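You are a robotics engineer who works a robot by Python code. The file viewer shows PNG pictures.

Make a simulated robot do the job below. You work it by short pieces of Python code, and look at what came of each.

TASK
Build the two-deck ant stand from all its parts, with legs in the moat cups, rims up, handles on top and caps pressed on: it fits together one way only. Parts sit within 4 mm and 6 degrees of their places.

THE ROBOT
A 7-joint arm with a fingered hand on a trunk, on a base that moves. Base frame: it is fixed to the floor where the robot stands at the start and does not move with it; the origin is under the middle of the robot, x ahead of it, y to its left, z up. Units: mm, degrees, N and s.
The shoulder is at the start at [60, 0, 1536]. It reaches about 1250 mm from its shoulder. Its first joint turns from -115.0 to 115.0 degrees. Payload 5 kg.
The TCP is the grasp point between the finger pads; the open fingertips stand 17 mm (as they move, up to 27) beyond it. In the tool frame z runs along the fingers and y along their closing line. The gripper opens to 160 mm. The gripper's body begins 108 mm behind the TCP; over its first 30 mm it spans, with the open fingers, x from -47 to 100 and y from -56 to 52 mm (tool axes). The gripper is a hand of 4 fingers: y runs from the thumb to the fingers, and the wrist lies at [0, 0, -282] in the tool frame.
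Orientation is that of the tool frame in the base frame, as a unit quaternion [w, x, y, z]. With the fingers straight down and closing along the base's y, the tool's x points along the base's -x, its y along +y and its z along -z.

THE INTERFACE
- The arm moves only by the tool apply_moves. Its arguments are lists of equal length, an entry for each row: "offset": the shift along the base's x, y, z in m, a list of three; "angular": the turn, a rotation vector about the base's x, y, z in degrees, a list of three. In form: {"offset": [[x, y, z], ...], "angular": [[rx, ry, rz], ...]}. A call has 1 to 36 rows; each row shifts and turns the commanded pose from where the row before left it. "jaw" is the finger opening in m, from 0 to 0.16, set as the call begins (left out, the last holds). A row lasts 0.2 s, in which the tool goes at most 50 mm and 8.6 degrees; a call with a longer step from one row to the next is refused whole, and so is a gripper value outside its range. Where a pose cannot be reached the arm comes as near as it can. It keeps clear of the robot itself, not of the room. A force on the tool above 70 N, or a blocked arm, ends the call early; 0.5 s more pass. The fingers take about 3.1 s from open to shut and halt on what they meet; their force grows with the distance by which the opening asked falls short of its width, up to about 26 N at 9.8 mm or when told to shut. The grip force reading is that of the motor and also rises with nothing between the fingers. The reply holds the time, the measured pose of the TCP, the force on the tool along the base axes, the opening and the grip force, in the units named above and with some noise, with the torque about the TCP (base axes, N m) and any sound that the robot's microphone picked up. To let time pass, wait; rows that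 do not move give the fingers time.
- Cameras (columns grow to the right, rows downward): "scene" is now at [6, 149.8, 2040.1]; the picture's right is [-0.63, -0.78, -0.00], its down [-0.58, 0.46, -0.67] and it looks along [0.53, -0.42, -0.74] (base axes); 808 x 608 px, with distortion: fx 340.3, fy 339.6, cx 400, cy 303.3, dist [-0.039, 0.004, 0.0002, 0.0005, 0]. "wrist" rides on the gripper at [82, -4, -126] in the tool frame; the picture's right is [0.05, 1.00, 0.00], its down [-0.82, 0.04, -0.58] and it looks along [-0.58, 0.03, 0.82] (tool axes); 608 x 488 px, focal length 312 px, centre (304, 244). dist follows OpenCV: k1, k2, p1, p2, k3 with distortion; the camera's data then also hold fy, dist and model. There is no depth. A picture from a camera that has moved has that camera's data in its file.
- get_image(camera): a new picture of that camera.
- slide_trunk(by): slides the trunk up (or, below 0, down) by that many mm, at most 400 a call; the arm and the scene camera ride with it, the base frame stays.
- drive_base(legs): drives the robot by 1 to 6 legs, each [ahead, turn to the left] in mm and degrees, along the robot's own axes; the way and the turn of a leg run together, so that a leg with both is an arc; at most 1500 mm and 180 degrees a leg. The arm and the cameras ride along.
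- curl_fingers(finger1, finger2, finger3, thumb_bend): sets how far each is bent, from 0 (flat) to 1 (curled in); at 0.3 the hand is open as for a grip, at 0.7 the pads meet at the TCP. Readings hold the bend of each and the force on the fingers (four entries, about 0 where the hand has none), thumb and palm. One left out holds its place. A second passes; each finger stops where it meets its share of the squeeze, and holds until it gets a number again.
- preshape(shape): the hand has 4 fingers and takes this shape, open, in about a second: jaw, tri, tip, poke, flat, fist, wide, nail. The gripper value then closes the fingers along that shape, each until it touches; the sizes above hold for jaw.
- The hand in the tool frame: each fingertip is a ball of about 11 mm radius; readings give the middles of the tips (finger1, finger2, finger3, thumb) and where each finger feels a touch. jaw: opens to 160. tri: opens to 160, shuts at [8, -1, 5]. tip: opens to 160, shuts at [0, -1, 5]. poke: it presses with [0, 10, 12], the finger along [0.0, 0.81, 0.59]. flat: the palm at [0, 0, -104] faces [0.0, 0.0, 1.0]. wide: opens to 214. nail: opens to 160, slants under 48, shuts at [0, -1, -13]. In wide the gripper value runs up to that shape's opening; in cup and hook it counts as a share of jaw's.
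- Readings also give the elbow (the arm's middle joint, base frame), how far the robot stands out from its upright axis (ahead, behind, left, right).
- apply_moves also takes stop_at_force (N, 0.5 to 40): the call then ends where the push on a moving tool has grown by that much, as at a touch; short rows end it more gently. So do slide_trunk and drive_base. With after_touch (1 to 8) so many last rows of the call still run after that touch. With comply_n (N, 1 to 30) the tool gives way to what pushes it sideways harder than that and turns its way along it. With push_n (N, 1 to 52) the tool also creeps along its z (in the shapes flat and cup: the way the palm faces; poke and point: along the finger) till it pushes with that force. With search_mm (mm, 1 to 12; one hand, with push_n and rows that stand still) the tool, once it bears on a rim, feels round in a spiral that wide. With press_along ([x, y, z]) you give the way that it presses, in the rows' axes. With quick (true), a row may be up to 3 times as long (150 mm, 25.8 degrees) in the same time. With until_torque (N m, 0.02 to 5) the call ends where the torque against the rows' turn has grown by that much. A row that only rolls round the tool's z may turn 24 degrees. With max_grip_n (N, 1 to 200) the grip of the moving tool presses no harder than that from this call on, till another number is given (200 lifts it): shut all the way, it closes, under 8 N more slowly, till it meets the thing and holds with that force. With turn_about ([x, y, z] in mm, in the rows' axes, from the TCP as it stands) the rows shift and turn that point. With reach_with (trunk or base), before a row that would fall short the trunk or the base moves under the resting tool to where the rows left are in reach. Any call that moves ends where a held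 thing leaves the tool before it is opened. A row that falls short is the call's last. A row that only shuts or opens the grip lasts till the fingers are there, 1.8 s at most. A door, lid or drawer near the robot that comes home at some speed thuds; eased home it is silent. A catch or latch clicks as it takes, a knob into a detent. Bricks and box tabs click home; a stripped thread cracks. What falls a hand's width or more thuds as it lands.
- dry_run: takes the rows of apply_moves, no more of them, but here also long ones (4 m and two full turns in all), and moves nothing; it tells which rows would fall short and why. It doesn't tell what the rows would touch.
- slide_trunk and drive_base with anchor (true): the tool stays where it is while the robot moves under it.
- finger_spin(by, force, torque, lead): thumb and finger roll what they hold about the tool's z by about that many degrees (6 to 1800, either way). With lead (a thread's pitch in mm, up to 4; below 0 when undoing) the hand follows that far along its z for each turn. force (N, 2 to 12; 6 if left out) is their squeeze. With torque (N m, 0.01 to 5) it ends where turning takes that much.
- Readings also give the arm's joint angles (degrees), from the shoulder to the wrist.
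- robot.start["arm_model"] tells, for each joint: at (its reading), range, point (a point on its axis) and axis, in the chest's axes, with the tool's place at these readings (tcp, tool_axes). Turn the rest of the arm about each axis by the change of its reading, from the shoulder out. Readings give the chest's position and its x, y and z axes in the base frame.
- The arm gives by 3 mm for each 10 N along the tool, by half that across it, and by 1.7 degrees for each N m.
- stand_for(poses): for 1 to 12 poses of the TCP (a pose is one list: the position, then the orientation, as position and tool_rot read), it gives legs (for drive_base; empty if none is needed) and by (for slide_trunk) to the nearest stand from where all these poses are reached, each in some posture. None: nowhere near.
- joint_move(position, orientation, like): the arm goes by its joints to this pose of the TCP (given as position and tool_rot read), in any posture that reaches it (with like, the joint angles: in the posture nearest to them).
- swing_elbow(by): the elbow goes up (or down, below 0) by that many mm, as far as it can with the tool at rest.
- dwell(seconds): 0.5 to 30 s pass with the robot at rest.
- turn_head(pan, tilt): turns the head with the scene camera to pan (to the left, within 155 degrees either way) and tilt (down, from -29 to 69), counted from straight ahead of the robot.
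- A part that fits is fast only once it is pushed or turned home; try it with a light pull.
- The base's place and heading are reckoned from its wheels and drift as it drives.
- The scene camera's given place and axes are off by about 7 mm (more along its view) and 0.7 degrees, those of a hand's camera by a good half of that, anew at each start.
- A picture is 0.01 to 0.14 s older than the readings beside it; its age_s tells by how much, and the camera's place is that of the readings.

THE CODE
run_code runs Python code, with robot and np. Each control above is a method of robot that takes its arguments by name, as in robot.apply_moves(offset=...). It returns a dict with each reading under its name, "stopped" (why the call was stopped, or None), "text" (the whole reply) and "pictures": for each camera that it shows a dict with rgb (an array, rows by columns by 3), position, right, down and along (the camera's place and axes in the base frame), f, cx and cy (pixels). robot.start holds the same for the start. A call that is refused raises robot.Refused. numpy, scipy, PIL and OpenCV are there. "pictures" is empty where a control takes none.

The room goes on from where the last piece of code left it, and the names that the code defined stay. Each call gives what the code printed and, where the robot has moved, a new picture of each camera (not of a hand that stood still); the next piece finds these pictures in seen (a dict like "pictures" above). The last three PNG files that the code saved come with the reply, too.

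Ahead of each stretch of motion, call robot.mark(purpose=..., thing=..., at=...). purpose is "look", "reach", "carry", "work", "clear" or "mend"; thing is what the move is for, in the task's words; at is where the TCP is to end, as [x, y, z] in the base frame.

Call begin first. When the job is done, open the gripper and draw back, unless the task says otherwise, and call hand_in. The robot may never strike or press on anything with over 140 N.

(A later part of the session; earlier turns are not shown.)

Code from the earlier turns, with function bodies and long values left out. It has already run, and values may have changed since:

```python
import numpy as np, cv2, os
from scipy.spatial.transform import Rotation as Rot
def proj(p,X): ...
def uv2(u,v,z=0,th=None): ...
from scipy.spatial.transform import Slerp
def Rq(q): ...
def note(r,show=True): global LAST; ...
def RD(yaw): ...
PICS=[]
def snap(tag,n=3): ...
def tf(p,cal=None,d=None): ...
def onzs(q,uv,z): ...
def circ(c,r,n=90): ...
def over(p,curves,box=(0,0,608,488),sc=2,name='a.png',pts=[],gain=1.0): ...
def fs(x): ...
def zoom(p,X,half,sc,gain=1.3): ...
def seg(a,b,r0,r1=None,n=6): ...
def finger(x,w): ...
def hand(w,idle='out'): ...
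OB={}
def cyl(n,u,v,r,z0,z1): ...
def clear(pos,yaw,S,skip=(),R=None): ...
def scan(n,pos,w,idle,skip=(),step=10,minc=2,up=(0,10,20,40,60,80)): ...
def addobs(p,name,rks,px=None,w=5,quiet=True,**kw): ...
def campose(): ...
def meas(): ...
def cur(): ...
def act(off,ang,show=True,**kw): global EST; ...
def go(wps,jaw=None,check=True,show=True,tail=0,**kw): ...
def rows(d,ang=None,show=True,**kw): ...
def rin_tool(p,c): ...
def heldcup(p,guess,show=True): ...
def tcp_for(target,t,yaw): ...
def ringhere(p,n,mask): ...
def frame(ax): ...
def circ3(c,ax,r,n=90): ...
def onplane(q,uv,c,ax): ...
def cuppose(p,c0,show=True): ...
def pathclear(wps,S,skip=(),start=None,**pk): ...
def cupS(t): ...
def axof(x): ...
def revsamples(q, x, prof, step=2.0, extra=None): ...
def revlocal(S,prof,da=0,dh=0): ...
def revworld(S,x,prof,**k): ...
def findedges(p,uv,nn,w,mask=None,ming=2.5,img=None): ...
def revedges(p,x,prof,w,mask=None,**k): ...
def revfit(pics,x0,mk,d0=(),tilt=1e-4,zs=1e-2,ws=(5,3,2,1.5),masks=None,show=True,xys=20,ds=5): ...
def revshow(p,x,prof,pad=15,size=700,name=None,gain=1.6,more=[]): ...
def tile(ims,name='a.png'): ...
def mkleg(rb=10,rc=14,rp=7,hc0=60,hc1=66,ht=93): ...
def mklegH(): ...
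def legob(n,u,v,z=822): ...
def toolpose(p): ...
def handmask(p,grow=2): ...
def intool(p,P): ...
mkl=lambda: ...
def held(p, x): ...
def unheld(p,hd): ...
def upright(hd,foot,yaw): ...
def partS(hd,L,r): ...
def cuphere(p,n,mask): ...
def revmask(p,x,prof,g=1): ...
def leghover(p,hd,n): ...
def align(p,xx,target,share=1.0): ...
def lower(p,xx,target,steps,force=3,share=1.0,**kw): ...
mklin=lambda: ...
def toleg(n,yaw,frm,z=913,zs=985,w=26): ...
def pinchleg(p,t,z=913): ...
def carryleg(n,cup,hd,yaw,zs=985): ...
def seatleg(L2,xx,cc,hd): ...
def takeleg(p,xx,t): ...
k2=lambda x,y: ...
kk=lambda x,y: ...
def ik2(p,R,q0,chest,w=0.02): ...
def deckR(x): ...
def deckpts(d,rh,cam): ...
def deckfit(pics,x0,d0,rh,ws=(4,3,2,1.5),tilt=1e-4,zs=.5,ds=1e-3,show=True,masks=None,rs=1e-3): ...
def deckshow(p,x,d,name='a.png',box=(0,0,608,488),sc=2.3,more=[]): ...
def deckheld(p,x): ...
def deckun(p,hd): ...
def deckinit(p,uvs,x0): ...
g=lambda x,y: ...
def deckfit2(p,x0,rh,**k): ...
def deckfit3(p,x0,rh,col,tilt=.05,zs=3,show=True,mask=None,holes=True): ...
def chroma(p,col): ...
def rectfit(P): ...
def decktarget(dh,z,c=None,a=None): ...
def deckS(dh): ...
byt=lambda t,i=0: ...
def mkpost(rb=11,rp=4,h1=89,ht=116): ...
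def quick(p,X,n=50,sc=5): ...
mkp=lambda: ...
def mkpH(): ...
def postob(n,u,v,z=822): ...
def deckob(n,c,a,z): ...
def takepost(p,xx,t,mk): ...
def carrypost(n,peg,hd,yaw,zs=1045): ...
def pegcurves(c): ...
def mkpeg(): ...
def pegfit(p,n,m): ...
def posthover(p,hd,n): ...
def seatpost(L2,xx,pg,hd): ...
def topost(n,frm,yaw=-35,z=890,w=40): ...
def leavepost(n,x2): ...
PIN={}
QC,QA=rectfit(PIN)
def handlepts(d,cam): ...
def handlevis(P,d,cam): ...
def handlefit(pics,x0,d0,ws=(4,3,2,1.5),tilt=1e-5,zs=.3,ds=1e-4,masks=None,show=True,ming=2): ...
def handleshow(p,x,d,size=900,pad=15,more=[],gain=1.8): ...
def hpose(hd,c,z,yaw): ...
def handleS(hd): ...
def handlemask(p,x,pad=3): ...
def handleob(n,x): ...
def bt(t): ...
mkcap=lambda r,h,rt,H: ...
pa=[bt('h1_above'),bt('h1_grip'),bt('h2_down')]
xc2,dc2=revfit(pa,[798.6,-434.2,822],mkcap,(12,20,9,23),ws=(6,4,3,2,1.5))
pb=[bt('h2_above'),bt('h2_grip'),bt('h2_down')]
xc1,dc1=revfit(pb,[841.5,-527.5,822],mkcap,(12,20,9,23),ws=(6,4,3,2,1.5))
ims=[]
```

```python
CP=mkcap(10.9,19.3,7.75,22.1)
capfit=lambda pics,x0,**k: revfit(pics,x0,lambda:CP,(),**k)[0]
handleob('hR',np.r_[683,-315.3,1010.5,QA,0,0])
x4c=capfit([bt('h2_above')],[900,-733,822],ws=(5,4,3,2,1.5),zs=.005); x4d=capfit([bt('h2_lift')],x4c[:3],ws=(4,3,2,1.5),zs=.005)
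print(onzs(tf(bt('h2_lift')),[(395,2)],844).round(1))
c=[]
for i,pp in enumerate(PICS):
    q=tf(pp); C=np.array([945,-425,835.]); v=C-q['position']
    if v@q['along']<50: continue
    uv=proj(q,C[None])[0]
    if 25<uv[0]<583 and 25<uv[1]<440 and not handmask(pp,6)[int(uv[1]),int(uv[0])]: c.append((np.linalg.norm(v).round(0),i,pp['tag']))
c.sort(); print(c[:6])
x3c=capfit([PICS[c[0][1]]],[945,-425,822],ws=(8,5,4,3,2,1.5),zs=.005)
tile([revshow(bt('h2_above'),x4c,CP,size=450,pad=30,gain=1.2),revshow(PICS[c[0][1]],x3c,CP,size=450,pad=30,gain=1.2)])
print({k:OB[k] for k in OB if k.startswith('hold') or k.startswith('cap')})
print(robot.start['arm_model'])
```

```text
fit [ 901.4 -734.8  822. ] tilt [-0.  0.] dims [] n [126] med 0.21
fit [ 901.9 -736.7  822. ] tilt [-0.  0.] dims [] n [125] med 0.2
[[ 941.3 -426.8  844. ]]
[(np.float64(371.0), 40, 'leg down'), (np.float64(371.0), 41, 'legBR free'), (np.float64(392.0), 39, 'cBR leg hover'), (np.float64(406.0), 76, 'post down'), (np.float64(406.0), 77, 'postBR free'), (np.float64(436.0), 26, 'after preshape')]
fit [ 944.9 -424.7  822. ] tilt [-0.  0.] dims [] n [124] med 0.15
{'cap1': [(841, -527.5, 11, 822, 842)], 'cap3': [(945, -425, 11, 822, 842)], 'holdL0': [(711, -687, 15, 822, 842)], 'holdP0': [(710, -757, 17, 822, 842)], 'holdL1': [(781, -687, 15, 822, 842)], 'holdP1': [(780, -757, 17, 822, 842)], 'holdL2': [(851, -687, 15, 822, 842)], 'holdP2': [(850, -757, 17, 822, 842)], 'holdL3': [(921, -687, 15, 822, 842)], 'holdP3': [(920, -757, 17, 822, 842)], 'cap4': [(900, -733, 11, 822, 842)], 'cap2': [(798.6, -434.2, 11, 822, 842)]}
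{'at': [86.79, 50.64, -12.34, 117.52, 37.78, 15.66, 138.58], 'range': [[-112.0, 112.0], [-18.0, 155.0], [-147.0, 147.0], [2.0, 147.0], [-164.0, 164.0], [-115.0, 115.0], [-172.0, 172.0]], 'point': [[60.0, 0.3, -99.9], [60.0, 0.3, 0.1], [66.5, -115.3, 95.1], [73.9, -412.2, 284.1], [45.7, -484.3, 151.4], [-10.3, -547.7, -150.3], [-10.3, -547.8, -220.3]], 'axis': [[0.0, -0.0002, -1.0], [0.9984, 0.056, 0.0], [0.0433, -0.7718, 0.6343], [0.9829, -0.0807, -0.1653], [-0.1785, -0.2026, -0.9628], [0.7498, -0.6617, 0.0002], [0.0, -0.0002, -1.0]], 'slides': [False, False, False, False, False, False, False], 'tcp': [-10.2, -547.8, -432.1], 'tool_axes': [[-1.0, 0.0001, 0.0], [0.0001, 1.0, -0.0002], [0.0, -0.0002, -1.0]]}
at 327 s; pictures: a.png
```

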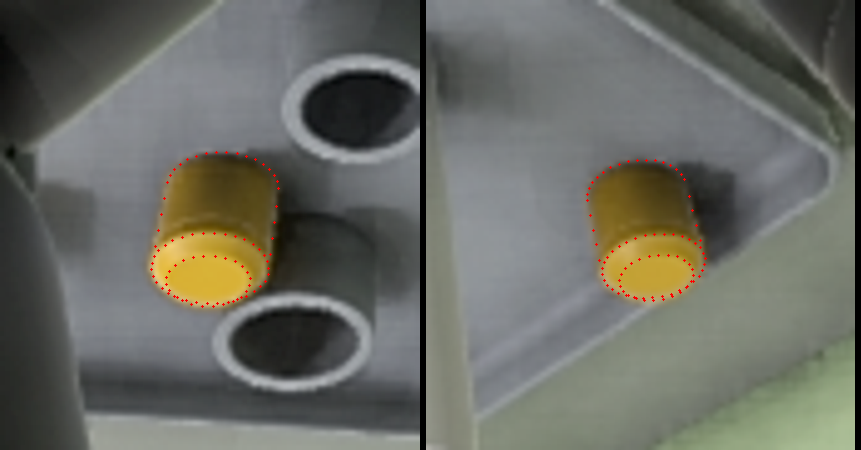

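```python
CAP={'cap1':(841.3,-526.5),'cap2':(799.5,-434.8),'cap3':(944.5,-425),'cap4':(901.3,-735)}
for k,c in CAP.items(): OB[k]=[(*c,11,822,844)]
OB['wall']=[(1030+500,v_,500,0,2000) for v_ in np.arange(-1000,200,50)]
for k,c in CAP.items(): scan(k,(*c,843.5),30,'out',minc=2)
for k,c in PIN.items(): scan('pin'+k,(*c[:2],1044),30,'out',minc=2,up=(0,10,20,40))
def reach(u,v,z,yaw):
    p0,R0=cur(); R1=RD(yaw) if not isinstance(yaw,Rot) else yaw
    y0=-1.3
    n=4; offs=[((uv2(u,v,z)-p0)/n/1000).tolist()]*n
    Rm=[RD(y0+(yaw-y0)*(i+1)/n) for i in range(n)]; prev=R0; an=[]
    for R_ in Rm: an.append(np.degrees((R_*prev.inv()).as_rotvec()).tolist()); prev=R_
    return robot.dry_run(offset=offs,angular=an)['text'][:260]
for k,c in PIN.items():
    for y in(0,-180): print(k,y,reach(*c[:2],1100,y))
```

```text
cap1 out () [(-270, 37.8, 'tray'), (-260, 35.2, 'tray'), (-250, 36.1, 'tray'), (-240, 40.5, 'tray'), (-230, 36.5, 'holdL1'), (-220, 24.3, 'holdL1'), (-210, 23.4, 'holdL1'), (-200, 19.6, 'holdL2'), (-190, 13.1, 'holdL2'), (-180, 20.2, 'holdL2'), (-170, 16.7, 'holdL2'), (-160, 13.6, 'holdL2'), (-150, 23.9, 'holdL2'), (-140, 19.6, 'tray'), (-130, 12.2, 'tray'), (-120, 9.2, 'tray'), (-110, 8.5, 'tray'), (-100, 8.5, 'tray'), (-90, 8.9, 'tray'), (-80, 8.5, 'tray'), (-70, 8.6, 'tray'), (-60, 3.4, 'cap3'), (-50, 10.3, 'cap3'), (-40, 9.0, 'cap3'), (-30, 3.6, 'cap3'), (-20, 10.1, 'tray'), (-10, 10.1, 'tray'), (0, 11.2, 'tray'), (10, 8.4, 'cap2'), (20, 10.4, 'tray'), (30, 12.1, 'cap2'), (40, 8.6, 'cap2'), (50, 14.8, 'cap2'), (60, 27.1, 'cap2'), (70, 35.5, 'tray'), (80, 35.5, 'tray')]
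cap2 out () [(-270, 8.5, 'tray'), (-260, 8.5, 'tray'), (-250, 8.5, 'tray'), (-240, 8.9, 'tray'), (-230, 12.2, 'tray'), (-220, 9.1, 'tray'), (-210, 6.4, 'tray'), (-200, 4.5, 'tray'), (-190, 3.3, 'tray'), (-180, 3.0, 'tray'), (-170, 3.5, 'tray'), (-160, 4.8, 'tray'), (-150, 6.9, 'tray'), (-140, 8.6, 'cap1'), (-130, 13.4, 'tray'), (-120, 17.5, 'tray'), (-110, 12.1, 'cap3'), (-100, 3.7, 'cap3'), (-90, 5.4, 'green'), (-60, 5.7, 'green'), (-50, 9.7, 'tray'), (-40, 10.1, 'tray'), (-30, 7.5, 'tray'), (-20, 5.7, 'tray'), (70, 8.5, 'tray'), (80, 8.5, 'tray')]
cap3 out () []
cap4 out () []
pinFL out () [(-230, 3.0, 'green'), (-220, 3.0, 'green'), (-210, 3.0, 'green'), (-200, 3.8, 'green'), (-190, 4.9, 'green'), (-180, 5.0, 'green'), (-170, 4.8, 'green'), (-160, 4.3, 'green'), (-150, 3.8, 'green'), (-140, 3.5, 'green'), (-130, 3.6, 'green'), (-50, 3.0, 'green'), (-40, 3.0, 'green'), (-30, 3.0, 'green'), (-20, 3.4, 'green'), (-10, 3.5, 'green'), (0, 3.6, 'green'), (10, 3.4, 'green'), (20, 3.2, 'green'), (30, 3.0, 'green'), (40, 3.0, 'green'), (50, 2.9, 'hL')]
pinBL out () [(-230, 3.5, 'green'), (-220, 3.6, 'green'), (-210, 4.1, 'green'), (-200, 4.7, 'green'), (-190, 5.1, 'green'), (-180, 5.3, 'green'), (-170, 4.9, 'green'), (-160, 3.4, 'green'), (-150, 3.0, 'green'), (-140, 3.0, 'green'), (-130, 3.0, 'green'), (-50, 3.0, 'green'), (-40, 3.0, 'green'), (-30, 3.1, 'green'), (-20, 3.5, 'green'), (-10, 3.7, 'green'), (0, 3.8, 'green'), (10, 3.6, 'green'), (20, 3.3, 'green'), (30, 3.1, 'green'), (40, 3.0, 'green'), (50, 3.0, 'green')]
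pinFR out () [(-230, 3.0, 'green'), (-220, 3.0, 'green'), (-210, 3.1, 'green'), (-200, 3.4, 'green'), (-190, 3.7, 'green'), (-180, 3.7, 'green'), (-170, 3.5, 'green'), (-160, 3.3, 'green'), (-150, 3.1, 'green'), (-140, 3.0, 'green'), (-130, 3.0, 'green'), (-50, 3.5, 'green'), (-40, 3.6, 'green'), (-30, 4.1, 'green'), (-20, 4.7, 'green'), (-10, 5.1, 'green'), (0, 5.2, 'green'), (10, 4.9, 'green'), (20, 3.4, 'green'), (30, 3.0, 'green'), (40, 3.0, 'green'), (50, 2.9, 'hR')]
pinBR out () [(-230, 3.0, 'green'), (-220, 3.0, 'green'), (-210, 3.1, 'green'), (-200, 3.4, 'green'), (-190, 3.6, 'green'), (-180, 3.6, 'green'), (-170, 3.5, 'green'), (-160, 3.3, 'green'), (-150, 3.0, 'green'), (-140, 3.0, 'green'), (-130, 2.7, 'hR'), (-50, 3.0, 'green'), (-40, 3.0, 'green'), (-30, 3.0, 'green'), (-20, 3.8, 'green'), (-10, 4.9, 'green'), (0, 5.1, 'green'), (10, 4.8, 'green'), (20, 4.4, 'green'), (30, 3.8, 'green'), (40, 3.5, 'green'), (50, 3.6, 'green')]
FL 0 every row is in reach
fingertips at the last pose, as now bent (base frame): [[518.0, -289.0, 1095.0], [546.0, -300.0, 1095.0], [574.0, -312.0, 1095.0], [535.0, -329.0, 1097.0]]
FL -180 every row is in reach
fingertips at the last pose, as now bent (base frame): [[563.0, -339.0, 1095.0], [535.0, -328.0, 1095.0], [507.0, -316.0, 1095.0], [546.0, -299.0, 1097.0]]
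BL 0 every row is in reach
fingertips at the last pose, as now bent (base frame): [[648.0, -343.0, 1095.0], [676.0, -354.0, 1095.0], [704.0, -366.0, 1095.0], [665.0, -383.0, 1097.0]]
BL -180 every row is in reach
fingertips at the last pose, as now bent (base frame): [[693.0, -393.0, 1095.0], [665.0, -382.0, 1095.0], [638.0, -370.0, 1095.0], [677.0, -353.0, 1097.0]]
FR 0 every row is in reach
fingertips at the last pose, as now bent (base frame): [[432.0, -492.0, 1095.0], [460.0, -503.0, 1095.0], [488.0, -515.0, 1095.0], [449.0, -532.0, 1097.0]]
FR -180 every row is in reach
fingertips at the last pose, as now bent (base frame): [[477.0, -542.0, 1095.0], [449.0, -531.0, 1095.0], [421.0, -519.0, 1095.0], [460.0, -502.0, 1097.0]]
BR 0 every row is in reach
fingertips at the last pose, as now bent (base frame): [[562.0, -546.0, 1095.0], [590.0, -557.0, 1095.0], [618.0, -569.0, 1095.0], [579.0, -586.0, 1097.0]]
BR -180 every row is in reach
fingertips at the last pose, as now bent (base frame): [[607.0, -596.0, 1095.0], [579.0, -585.0, 1095.0], [551.0, -573.0, 1095.0], [590.0, -556.0, 1097.0]]
at 327 s; pictures: scene, wrist
```

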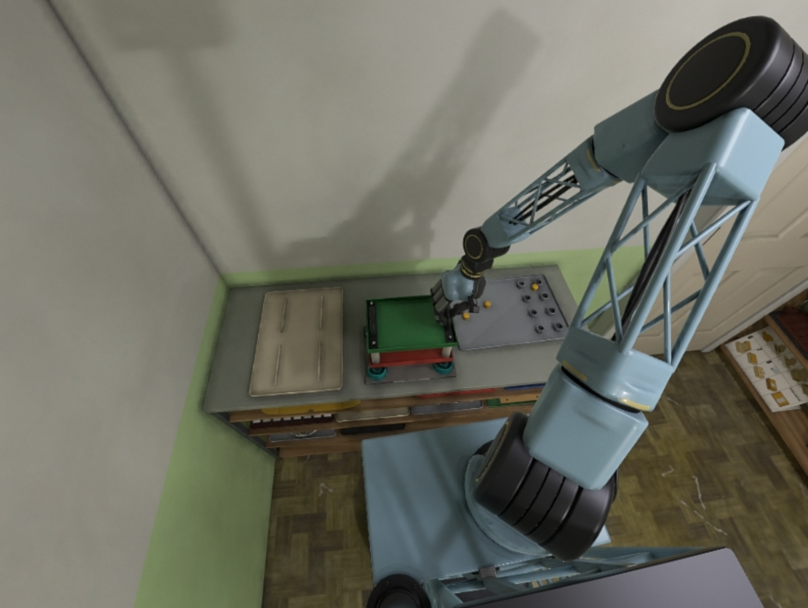

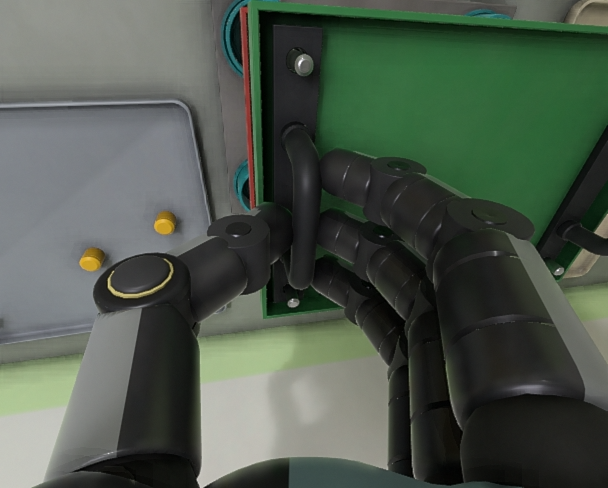

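```python
for k in('cap3','cap4'):
    scan(k,(*CAP[k],843.5),29,'out',minc=-3)
print(np.array(OB['tray'])[[0,5,50,100,150,-1]] if len(OB['tray'])>150 else OB['tray'][:3], len(OB['tray']))
TR=np.array(OB['tray']); i=np.argsort(np.hypot(TR[:,0]-944.5,TR[:,1]+425))[:4]; print(TR[i])
q=tf(bt('h2_lift'))
L=[np.c_[TR[:,:2],TR[:,4]]]+[circ((h[0][0],h[0][1],842),h[0][2],30) for k,h in OB.items() if k.startswith('hold')]
tile([over(bt('h2_lift'),L,sc=1.6,name=None),over(bt('h2_hover'),L,box=(0,60,260,360),sc=2.6,name=None)])
```

```text
cap3 out () [(30, -2.2, 'tray')]
cap4 out () [(-260, -0.9, 'holdP3'), (-250, -1.7, 'holdP2'), (-240, -1.4, 'holdP2'), (-230, 0.6, 'holdP2'), (-220, -1.5, 'holdL3'), (-50, -0.3, 'holdP2'), (-40, -0.4, 'holdL3'), (-30, -2.8, 'holdL3')]
[[ 672.   -385.      4.    818.    837.  ]
 [ 671.87 -391.01    4.    818.    837.  ]
 [ 973.61 -463.17    4.    818.    837.  ]
 [ 781.78 -387.17    4.    818.    837.  ]
 [ 970.71 -613.54    4.    818.    837.  ]
 [ 967.   -806.      4.    818.    837.  ]] 280
[[ 974.3  -427.09    4.    818.    837.  ]
 [ 974.42 -421.07    4.    818.    837.  ]
 [ 974.19 -433.1     4.    818.    837.  ]
 [ 974.54 -415.06    4.    818.    837.  ]]
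at 327 s; pictures: a.png
```

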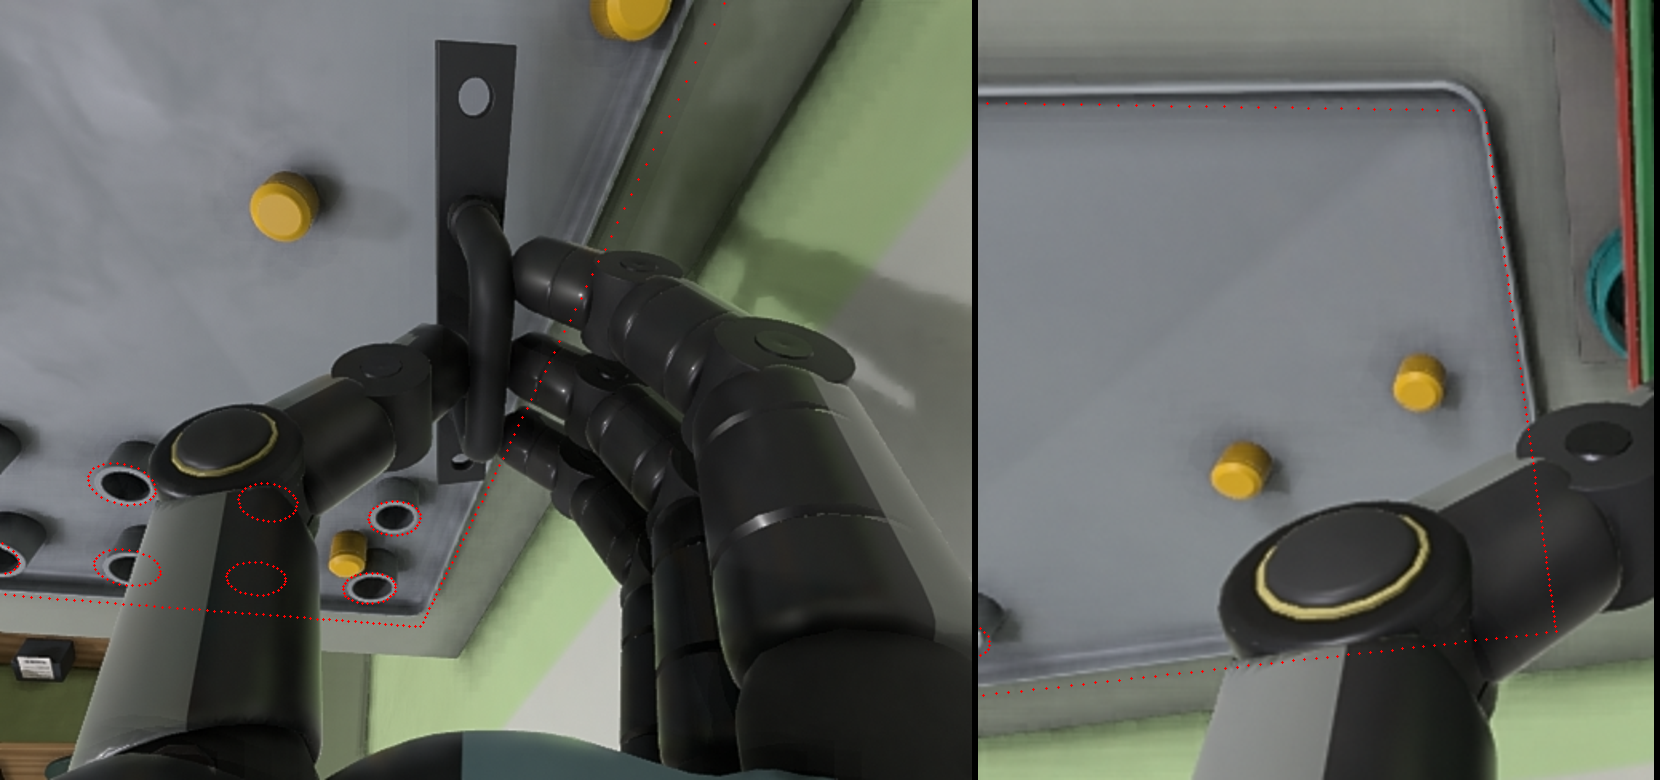

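```python
c=[]
for i,pp in enumerate(PICS):
    q=tf(pp); C=np.array([960,-400,835.]); v=C-q['position']
    if v@q['along']<50: continue
    uv=proj(q,C[None])[0]
    if 15<uv[0]<593 and 5<uv[1]<450 and not handmask(pp,6)[int(uv[1]),int(uv[0])]: c.append((np.linalg.norm(v).round(0),i,pp['tag'],uv.round(0)))
c.sort(key=lambda t:t[0]); print(c[:12])
def ortho(p,u0,u1,v0,v1,z,sc=5,gain=1.3,grid=10):
    U,V=np.meshgrid(np.arange(u1,u0,-1/sc),np.arange(v1,v0,-1/sc),indexing='ij')
    uv=proj(tf(p),np.c_[U.ravel(),V.ravel(),np.full(U.size,z)]).reshape(*U.shape,2).astype(np.float32)
    im=cv2.remap(p['rgb'],uv[...,0],uv[...,1],cv2.INTER_CUBIC); im=(255*(im/255.)**(1/gain)).astype(np.uint8)
    for u in np.arange(np.ceil(u0/grid)*grid,u1,grid):
        for v in np.arange(np.ceil(v0/grid)*grid,v1,grid): cv2.circle(im,(int((v1-v)*sc),int((u1-u)*sc)),1,(255,0,0),-1)
    for u in np.arange(np.ceil(u0/20)*20,u1,20): cv2.putText(im,str(int(u)),(2,int((u1-u)*sc)+4),0,.4,(255,0,0),1)
    for v in np.arange(np.ceil(v0/20)*20,v1,20): cv2.putText(im,str(int(v)),(int((v1-v)*sc)-16,im.shape[0]-4),0,.4,(255,0,0),1)
    return im
tile([ortho(PICS[i],900,1000,-470,-370,836) for i in (40,76,26)])
```

```text
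[(np.float64(367.0), 8, 'cupL hover', array([553., 201.])), (np.float64(371.0), 40, 'leg down', array([385., 333.])), (np.float64(371.0), 41, 'legBR free', array([386., 334.])), (np.float64(407.0), 77, 'postBR free', array([329., 315.])), (np.float64(408.0), 76, 'post down', array([329., 314.])), (np.float64(440.0), 62, 'red left2', array([401., 272.])), (np.float64(442.0), 75, 'BR post hover', array([329., 289.])), (np.float64(498.0), 30, 'leg0 down', array([254., 415.])), (np.float64(498.0), 31, 'leg0 free', array([254., 415.])), (np.float64(512.0), 29, 'leg0 hover', array([258., 392.])), (np.float64(517.0), 82, 'post down', array([372., 364.])), (np.float64(517.0), 83, 'postFR free', array([372., 364.]))]
at 327 s; pictures: a.png
```

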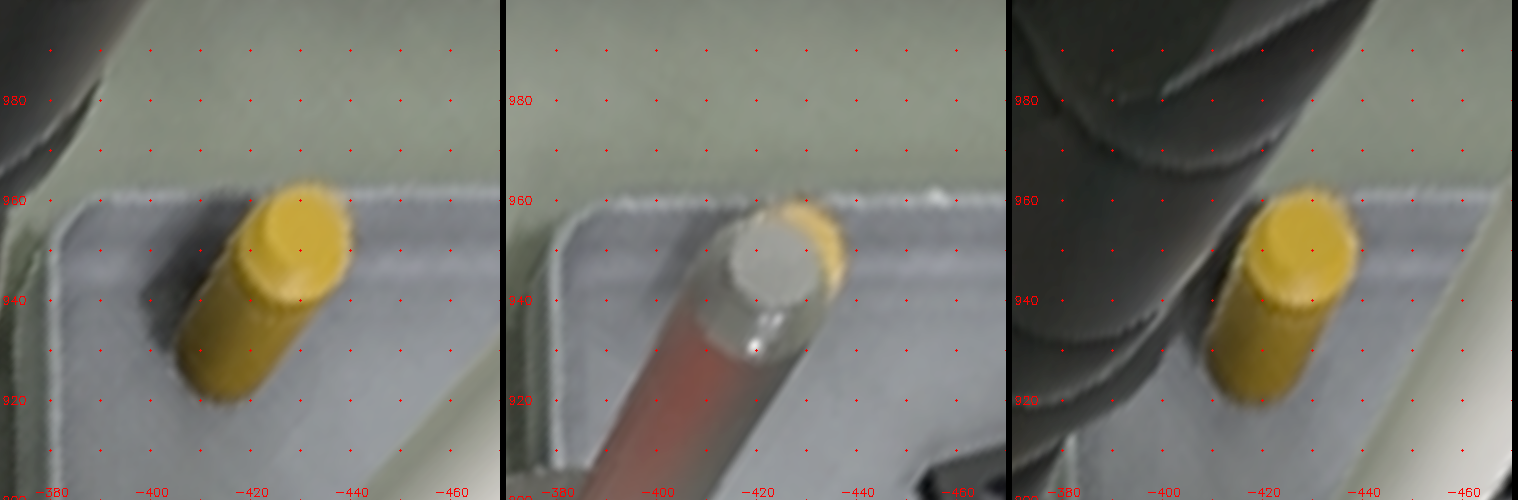

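```python
tile([ortho(bt('h2_lift'),900,1000,-500,-400,836),ortho(PICS[8],900,1000,-470,-370,836),ortho(bt('h2_lift'),860,980,-790,-660,842,sc=4)])
for pp in (PICS[40],PICS[76],PICS[8],bt('h2_lift')): print(tf(pp)['position'].round(0))
```

```text
[ 694. -259. 1051.]
[ 682. -272. 1105.]
[ 702. -456. 1089.]
[ 876. -458. 1043.]
at 327 s; pictures: a.png
```

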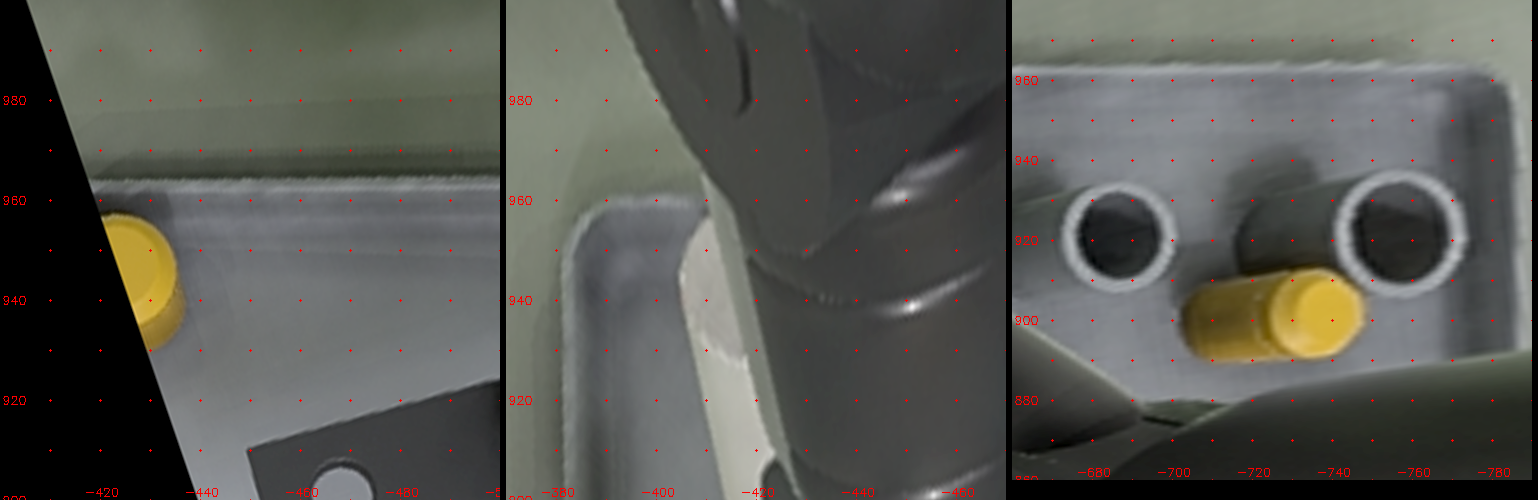

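```python
OB.pop('tray')
for a,b in(((665,-382),(965,-382)),((965,-382),(967,-801)),((967,-801),(666,-801)),((666,-801),(665,-382))):
    for t in np.linspace(0,1,90): cyl('tray',*(np.array(a)*(1-t)+np.array(b)*t),2.5,818,834)
OB['holdL3']=[(921,-687,14.3,822,842)]; OB['holdP3']=[(922,-757,16,822,842)]; OB['holdP2']=[(851,-757,16,822,842)]; OB['holdL2']=[(851,-687,14.3,822,842)]
for k in('cap3','cap4'): scan(k,(*CAP[k],843.5),28,'out',minc=0,step=5)
print(onzs(tf(bt('h2_lift')),[(288,410),(350,295),(470,100)],818).round(0))
robot.mark(purpose='clear',thing='handle',at=uv2(700,-335,1112).tolist())
r=rows([[0,0,0]],jaw=38)
ph2=snap('h2_placed')
R0=cur()[1]
W=[(682.7,-322,1095,R0),(705,-345,1118,Slerp([0,1],Rot.concatenate([R0,RD(-5)]))(.5))]
pathclear(W,hand(38,'jaw'),blend=20)
r=go(W,blend=20)
note(robot.preshape(shape='tip'))
```

```text
cap3 out () [(-20, 0.1, 'tray'), (-15, 1.9, 'tray'), (-10, 3.9, 'tray'), (-5, 4.9, 'tray'), (0, 4.8, 'tray'), (5, 4.9, 'tray'), (10, 2.7, 'tray'), (15, 0.7, 'tray')]
cap4 out () [(-230, 0.9, 'holdP2'), (-225, 1.1, 'holdL3'), (-50, 0.1, 'holdP2'), (-45, 1.7, 'holdP2'), (-40, 0.4, 'holdL3')]
[[1023. -880.  818.]
 [1020. -652.  818.]
 [1029. -454.  818.]]
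t 329.0 uvz [ 682.3 -316.  1055.5] yaw -1.3 tilt 12.0 F [ 0.6 -0.3  0.5] M [ 0.01  0.   -0.02] w 37.3 g 0.1 ff [0.0, 0.0, 0.0, 0.1, 0.1, 0.1] stop None
   q [42.3, 44.0, 37.1, 127.5, -37.8, 21.5, -64.2] tips [[29.8, 28.9, 6.1], [0.4, 29.8, 6.9], [-30.2, 29.9, 7.0], [0.5, -31.2, 4.2]]
    mean force [-0.03, 0.3, 0.44]
    joints allow a turn about the tool's z of [330.0, -140.0]
   meas-cmd [-0.9 -0.6  1.2] [-0.05 -0.   -0.02]
rows 4 clearance (10.1, 'hR', [682.0, -317.0, 1061.0])
t 330.3 uvz [ 705.5 -344.5 1117.5] yaw -3.1 tilt 6.3 F [-0.5  0.7  0.5] M [-0.01 -0.    0.03] w 37.5 g 0.1 ff [0.0, 0.0, 0.1, 0.1, 0.0, 0.0] stop None
   q [43.6, 37.4, 40.0, 124.6, -34.6, 30.5, -64.0] tips [[29.8, 28.9, 6.1], [0.4, 29.8, 6.9], [-30.2, 29.9, 7.0], [0.5, -31.2, 4.2]]
    joints allow a turn about the tool's z of [330.0, -140.0]
   meas-cmd [0.8 0.2 0.2] [ 0.26  0.07 -0.01]
t 331.2 uvz [ 705.9 -344.2 1117.9] yaw -3.1 tilt 6.2 F [-0.7  0.2  0.3] M [ 0.02 -0.   -0.01] w 159.8 g 0.0 ff [0.0, 0.0, 0.0, 0.0, 0.1, 0.0] stop None
   q [43.6, 37.4, 40.0, 124.6, -34.6, 30.6, -64.0] tips [[29.6, 115.2, -7.8], [0.2, 88.3, 6.9], [-29.8, 115.8, -7.7], [0.5, -88.6, 5.9]]
at 331 s; pictures: scene, wrist
```

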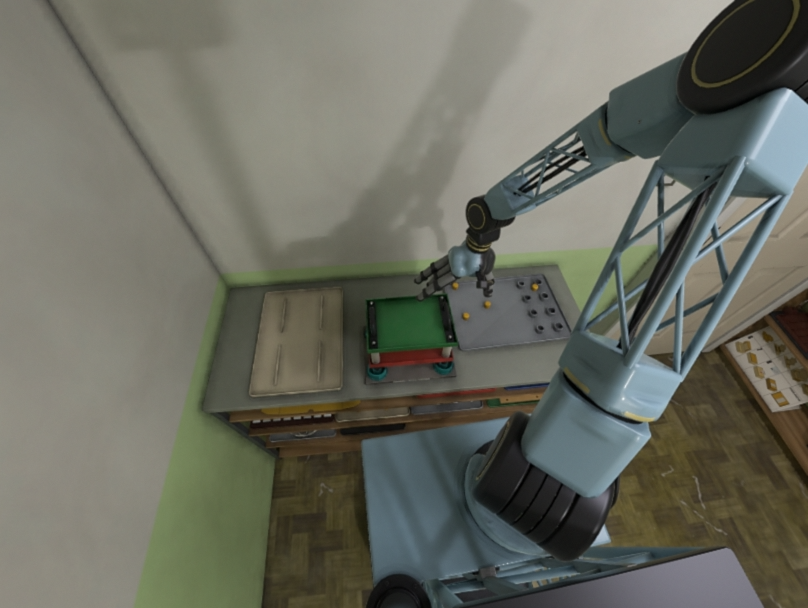

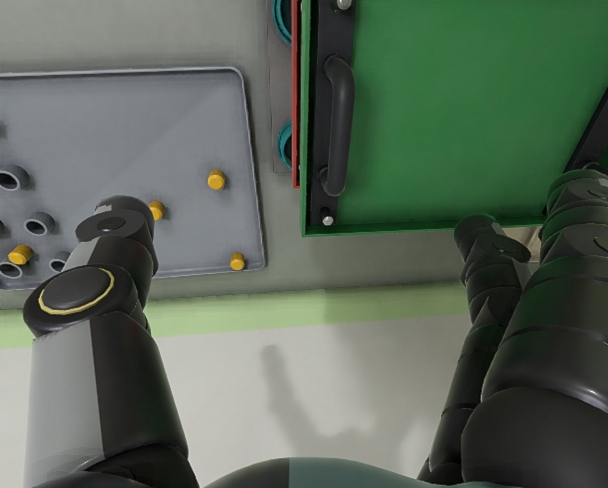

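```python
OB['wall']=[(1022+500,v_,500,0,2000) for v_ in np.arange(-1000,200,50)]
pv=snap('overview_tip')
k='cap1'; yaw=-10
robot.mark(purpose='reach',thing='cap',at=uv2(*CAP[k],843.5).tolist())
W=[(835,-520,1105,yaw),(*CAP[k],1000,yaw),(*CAP[k],880,yaw)]
pathclear(W,hand(100,'out'),blend=45)
r=go(W,jaw=32,blend=45)
p=snap('cap1_above'); xc=capfit([p],[*CAP[k],822],ws=(5,4,3,2,1.5),zs=.5); print(held(p,xc)[0].round(2))
tile([revshow(p,xc,CP,size=500,pad=25,gain=1.2)])
```

```text
rows 12 clearance (45.6, 'hR', [731.0, -379.0, 1116.0])
t 334.2 uvz [ 842.4 -526.1  880.5] yaw -10.1 tilt 0.1 F [-0.1  0.2 -1. ] M [-0.02  0.02  0.02] w 33.2 g 2.3 ff [0.0, 0.0, 0.0, 0.0, 0.0, 0.0] stop None
   q [37.6, 67.3, 22.9, 92.0, -44.8, 30.4, -65.8] tips [[30.0, 120.2, -10.8], [0.5, 21.5, 4.9], [-30.2, 118.0, -9.2], [0.2, -30.1, 3.8]]
    joints allow a turn about the tool's z of [320.0, -120.0]
   meas-cmd [ 1.1 -0.3  0.1] [ 0.13 -0.02  0.06]
fit [ 841.8 -527.1  822. ] tilt [-0.  0.] dims [] n [123] med 0.15
[ 0.65  0.15 57.73]
at 334 s; pictures: scene, wrist, a.png
```

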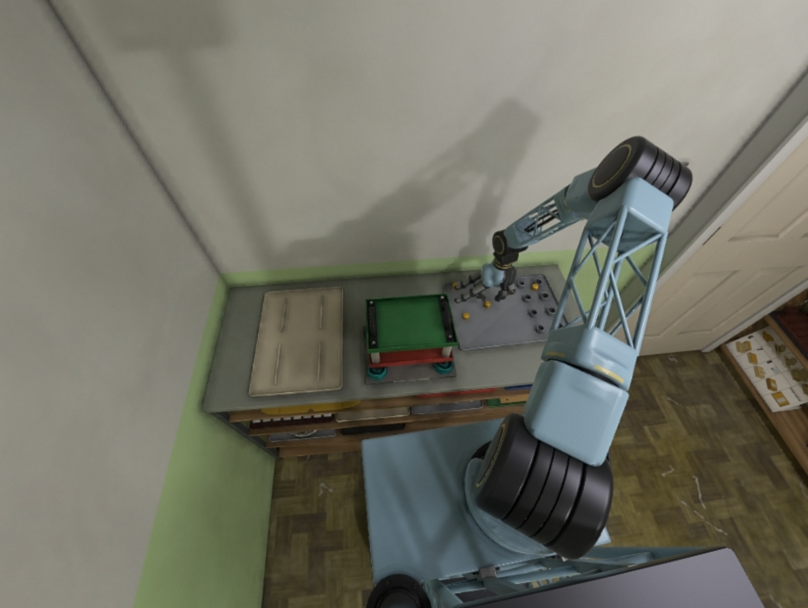

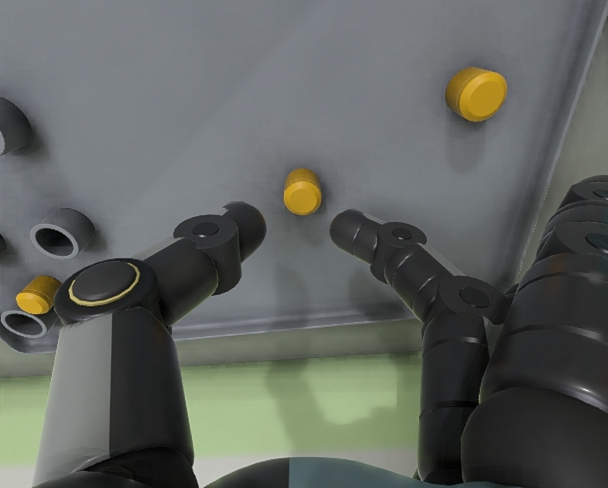

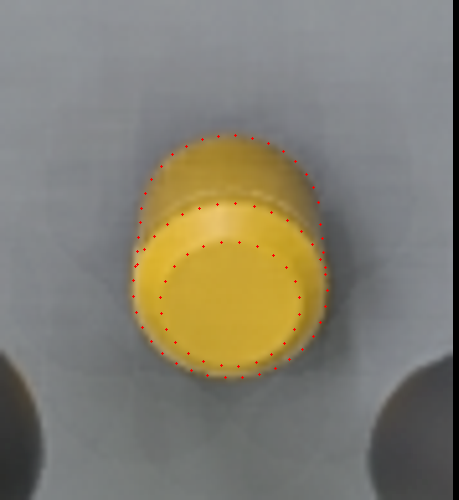

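```python
def capdown(p,xc,zt=20.0,yo=-0.6,jaw=29):
    X,R=toolpose(p); D=xc[:3]-R@np.array([0,yo,zt])-X; print('move',D.round(2))
    h=-D[2]-6; Ds=np.zeros((3,3)); Ds[:,2]=-h*np.array([.35,.4,.25]); Ds[:,:2]=np.outer([.7,.3,0],D[:2])
    Ds=np.vstack([Ds,[[0,0,-4],[0,0,-2]]])
    return rows(Ds,jaw=jaw) if jaw else rows(Ds)
r=capdown(p,xc,jaw=None)
p=snap('cap1_pre'); x2=capfit([p],xc[:3],ws=(3,2,1.5),zs=.5); e=held(p,x2)[0]; print(e.round(2))
tile([revshow(p,x2,CP,size=500,pad=25,gain=1.2)])
```

```text
move [ -0.48   0.94 -37.73]
t 335.5 uvz [ 841.  -526.1  842.8] yaw -10.1 tilt 0.1 F [-0.3 -0.   0.1] M [-0.    0.03  0.  ] w 32.8 g 0.0 ff [0.0, 0.1, 0.1, 0.0, 0.6, 0.0] stop None
   q [36.4, 70.7, 21.3, 89.9, -45.5, 28.6, -65.4] tips [[30.4, 120.1, -10.2], [-0.2, 26.5, 5.2], [-29.5, 122.3, -12.2], [-0.3, -28.7, 3.9]]
    touch [None, None, None, [-3.8, -32.1, 18.5]]
    joints allow a turn about the tool's z of [320.0, -120.0]
   meas-cmd [ 0.6 -0.8  0.4] [ 0.05  0.07 -0.  ]
fit [ 842.7 -527.3  822. ] tilt [-0.  0.] dims [] n [124] med 0.22
[ 0.12 -0.48 20.69]
at 335 s; pictures: scene, wrist, a.png
```

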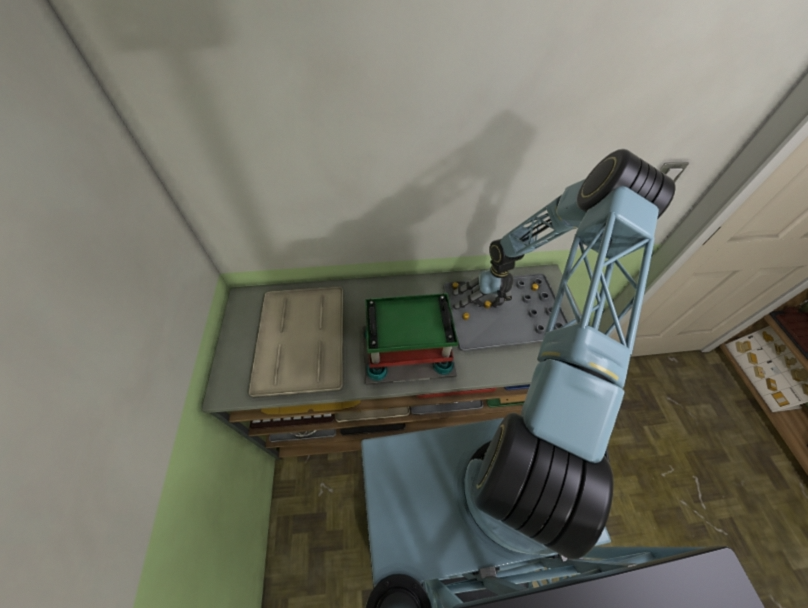

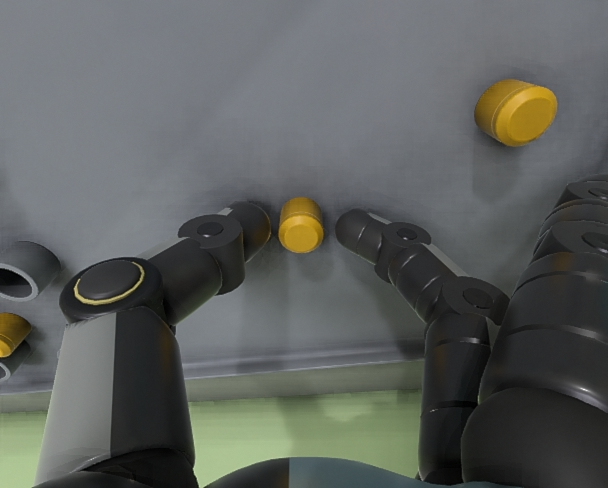

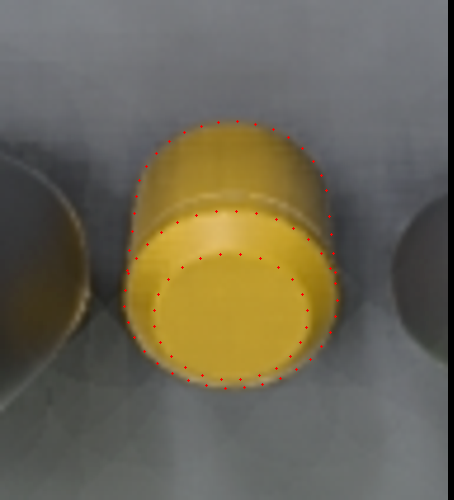

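```python
r=rows([[0,0,0]]*6,jaw=0,max_grip_n=12)
p=snap('cap1_grip'); x3=capfit([p],x2[:3],ws=(3,2,1.5),zs=1,tilt=.05,masks=[handmask(p,1)]); hd=held(p,x3); print(hd[0].round(2),hd[1].round(3))
tile([revshow(p,x3,CP,size=500,pad=25,gain=1.2)])
```

```text
t 338.0 uvz [ 840.4 -525.8  842.3] yaw -10.1 tilt 0.1 F [ 0.7 -0.9  1.7] M [-0.07  0.02 -0.01] w 18.7 g 11.7 ff [0.0, 9.6, 0.1, 0.1, 11.3, 0.0] stop None
   q [36.3, 70.6, 21.2, 90.0, -45.6, 28.5, -65.2] tips [[30.5, 98.6, 3.2], [0.3, 15.6, 6.9], [-29.6, 101.3, 1.9], [0.1, -22.5, 3.3]]
    mean force [-0.35, -0.67, 2.03]
    touch [None, [-0.6, 9.1, 4.3], None, [0.0, -14.8, 4.8]]
    joints allow a turn about the tool's z of [320.0, -120.0]
   meas-cmd [-0.6  0.3  0.1] [-0.07  0.02 -0.06]
fit [ 842.6 -527.4  822.9] tilt [-0.5  1.6] dims [] n [87] med 0.2
[-1.2  -1.51 19.99] [ 0.01  0.03 -1.  ]
at 338 s; pictures: scene, wrist, a.png
```

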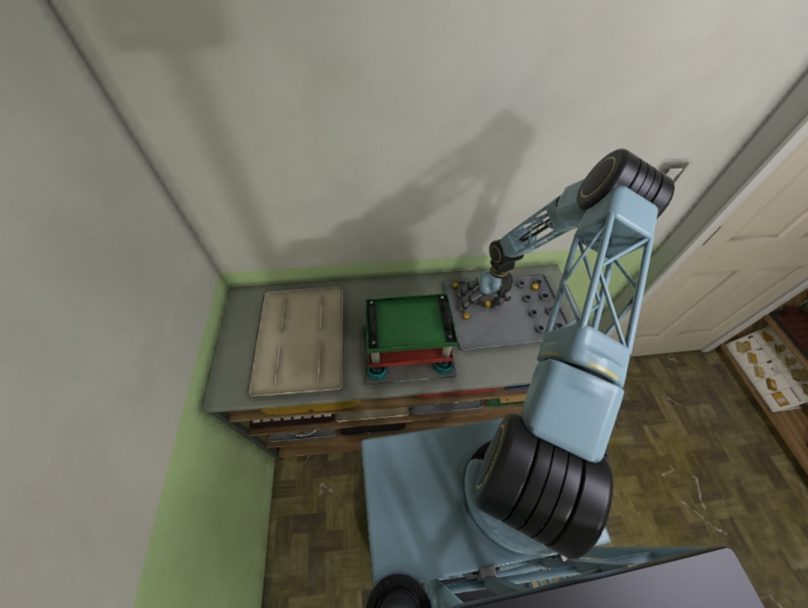

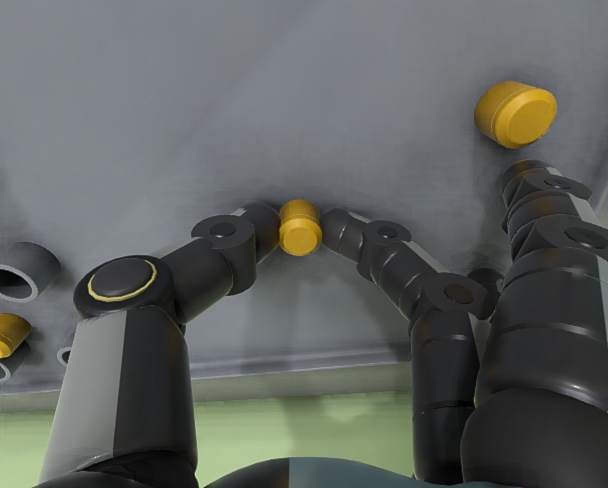

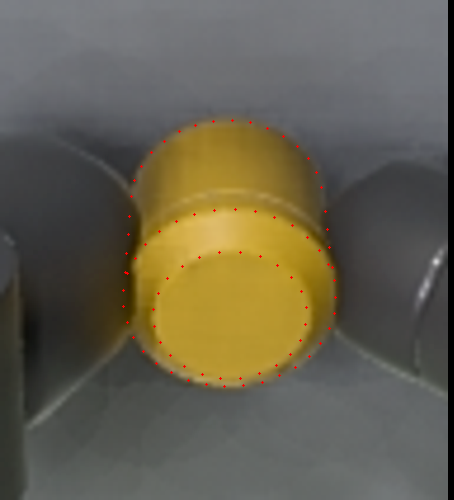

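```python
OB.pop('cap1',None)
def capS(hd): return np.array([(*(hd[0]+hd[1]*t),11) for t in (9,11,13)])
def handcap(hd): 
    S=hand(22,'out'); E=np.array(seg((30,100,3),(30,37,-95),11,14,n=12)+seg((-30,100,3),(-30,37,-95),11,14,n=12)); return np.vstack([S,E,capS(hd)])
robot.mark(purpose='carry',thing='cap',at=uv2(*PIN['FL'][:2],1043).tolist())
T=upright(hd,(618.3,-93.6,1050),0); print(np.round(T[:3],1))
W=[(841,-526,900,-10),(835,-515,1120,-10),(T[0]+15,T[1]-25,1118,T[3]),T]
pathclear(W,handcap(hd),blend=45,skip=('tray',))
r=go(W,blend=45)
p=snap('cap1_hover'); x4=capfit([p],unheld(p,hd),ws=(3,2,1.5),zs=1,tilt=.05,masks=[handmask(p,1)]); hd=held(p,x4); print(hd[0].round(2),hd[1].round(3))
tile([revshow(p,x4,CP,size=900,pad=50,gain=1.4)])
```

```text
[ 617.4  -92.6 1070. ]
rows 19 clearance (9.3, 'cap2', [841.0, -526.0, 847.0])
t 342.3 uvz [ 617.7  -92.5 1071. ] yaw 0.1 tilt 1.4 F [-0.1  0.2 -0.9] M [ 0.02 -0.01  0.01] w 18.6 g 11.9 ff [0.0, 9.5, 0.0, 0.0, 9.4, 0.0] stop None
   q [2.2, 36.7, 28.7, 130.8, -43.7, 22.2, -25.0] tips [[30.0, 94.8, 5.4], [0.3, 15.6, 6.9], [-30.5, 93.6, 3.6], [0.0, -22.0, 2.8]]
    touch [None, [-1.0, 8.9, 5.4], None, [0.0, -13.2, 2.6]]
    joints allow a turn about the tool's z of [300.0, -170.0]
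   meas-cmd [ 0.2 -0.8  1.4] [-0.3   0.24 -0.04]
fit [ 617.3  -95.2 1053.6] tilt [ 1.2 -0.5] dims [] n [82] med 0.13
[-0.14 -1.13 18.22] [-0.    0.01 -1.  ]
at 342 s; pictures: scene, wrist, a.png
```

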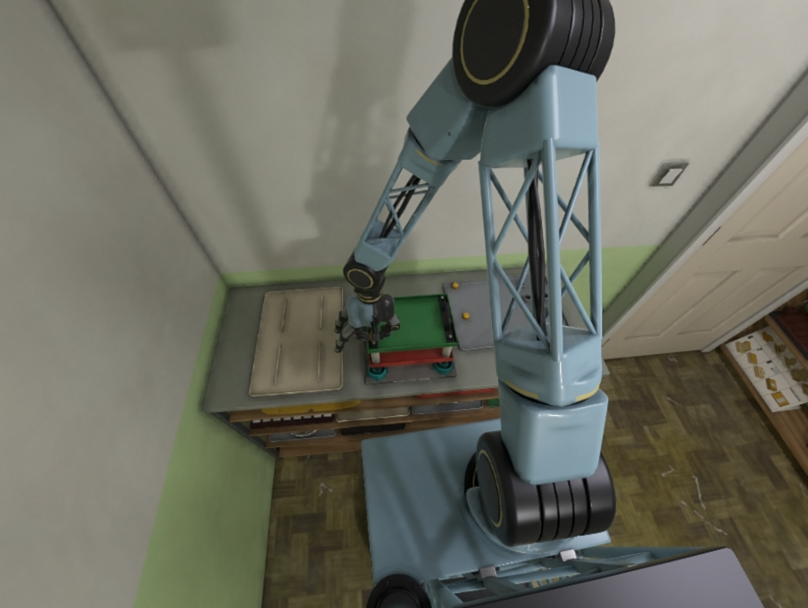

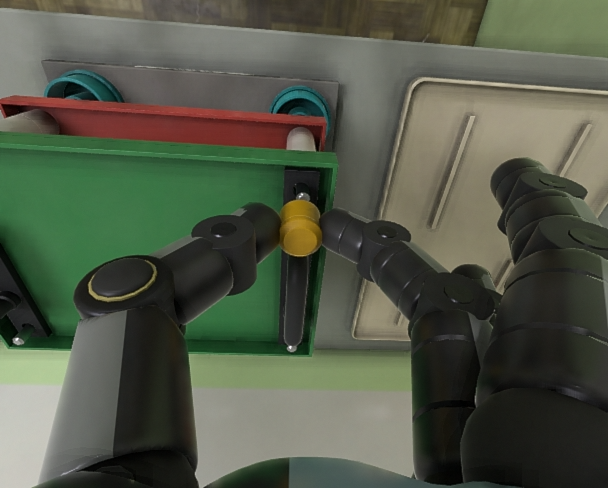

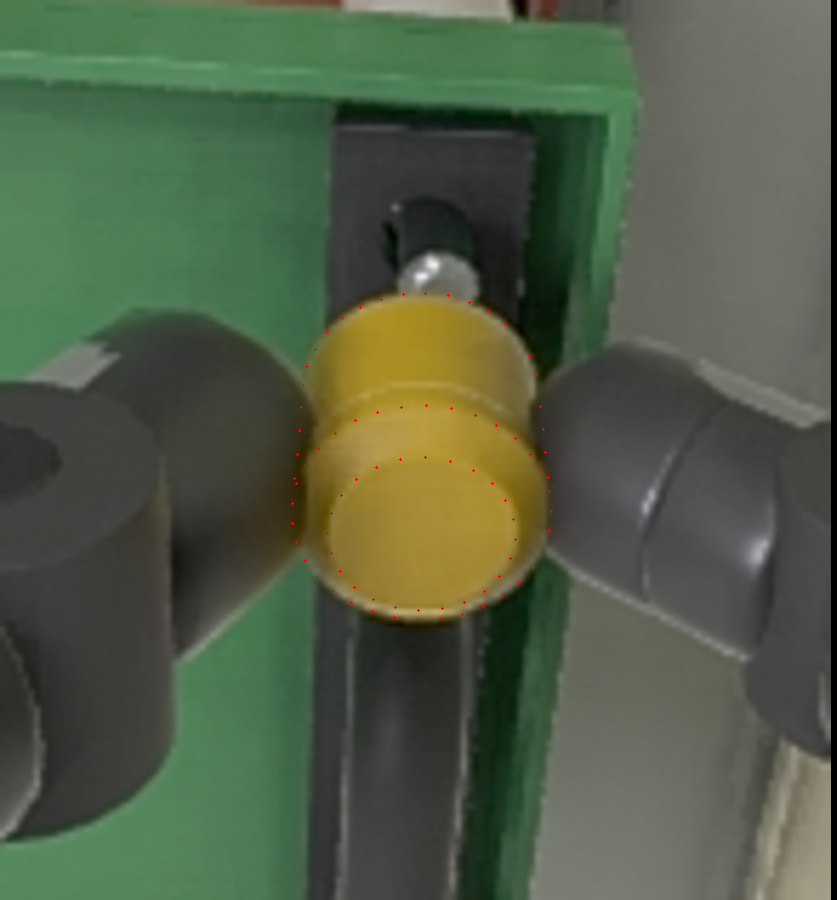

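```python
PP=[(4,0,14,'st')]
def capinhand(p,hd,zt):
    X,R=toolpose(p); h0=(np.array([hd[0][0],hd[0][1],zt]),hd[1]); x0=unheld(p,h0)
    x=capfit([p],x0,ws=(3,2,1.5),zs=.01,tilt=.04,masks=[handmask(p,1)]); return x,held(p,x)
def hmasks(p):
    return np.any([handlemask(p,np.r_[c,1010.5,QA,0,0],1) for c in((688.5,-95.2),(683,-315.3))],0)
def pinfit(p,k,xcap,pix=None):
    m=handmask(p,3)|revmask(p,xcap,CP,2)
    xd=deckfit3(p,np.r_[QC,1004.5,QA,0,0],4.8,1,tilt=.003,zs=1,mask=m|hmasks(p),holes=False)
    h=xd[:3]+deckR(xd)@np.array([-70 if k[0]=='F' else 70,110 if k[1]=='L' else -110,12.]); print('deck hole',h.round(1))
    xp=revfit([p],h,lambda:PP,(),ws=(3,2,1.5,1.2),zs=.005,masks=[m])[0]
    return xd,h,xp
x4,hd=capinhand(p,hd,19.7); print(hd[0].round(2),hd[1].round(3))
xd,h,xp=pinfit(p,'FL',x4)
def pinshow(p,xp,xcap,sc=14,gain=1.7):
    q=tf(p); P=revworld(revsamples(q,xp,PP,1.5),xp,PP); C=revworld(revsamples(q,xcap,CP,2),xcap,CP); u0,v0=proj(q,xp[None,:3]+[0,0,10])[0].astype(int)
    return over(p,[P,C,circ(xp[:3]+[0,0,16],2.2,16)],box=(u0-32,v0-22,u0+32,v0+40),sc=sc,name=None,gain=gain)
tile([pinshow(p,xp,x4)])
```

```text
fit [ 618.3  -95.  1052.2] tilt [ 1.4 -1.2] dims [] n [83] med 0.2
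[-1.11 -0.95 19.69] [-0.01  0.   -1.  ]
deck [ 688.8 -205.2 1000. ] yaw,rx,ry [-1.59  0.01 -0.  ] n 132 med 0.15
deck hole [ 621.9  -93.3 1012.1]
fit [ 622.3  -92.9 1012.1] tilt [0. 0.] dims [] n [10] med 0.09
at 342 s; pictures: a.png
```

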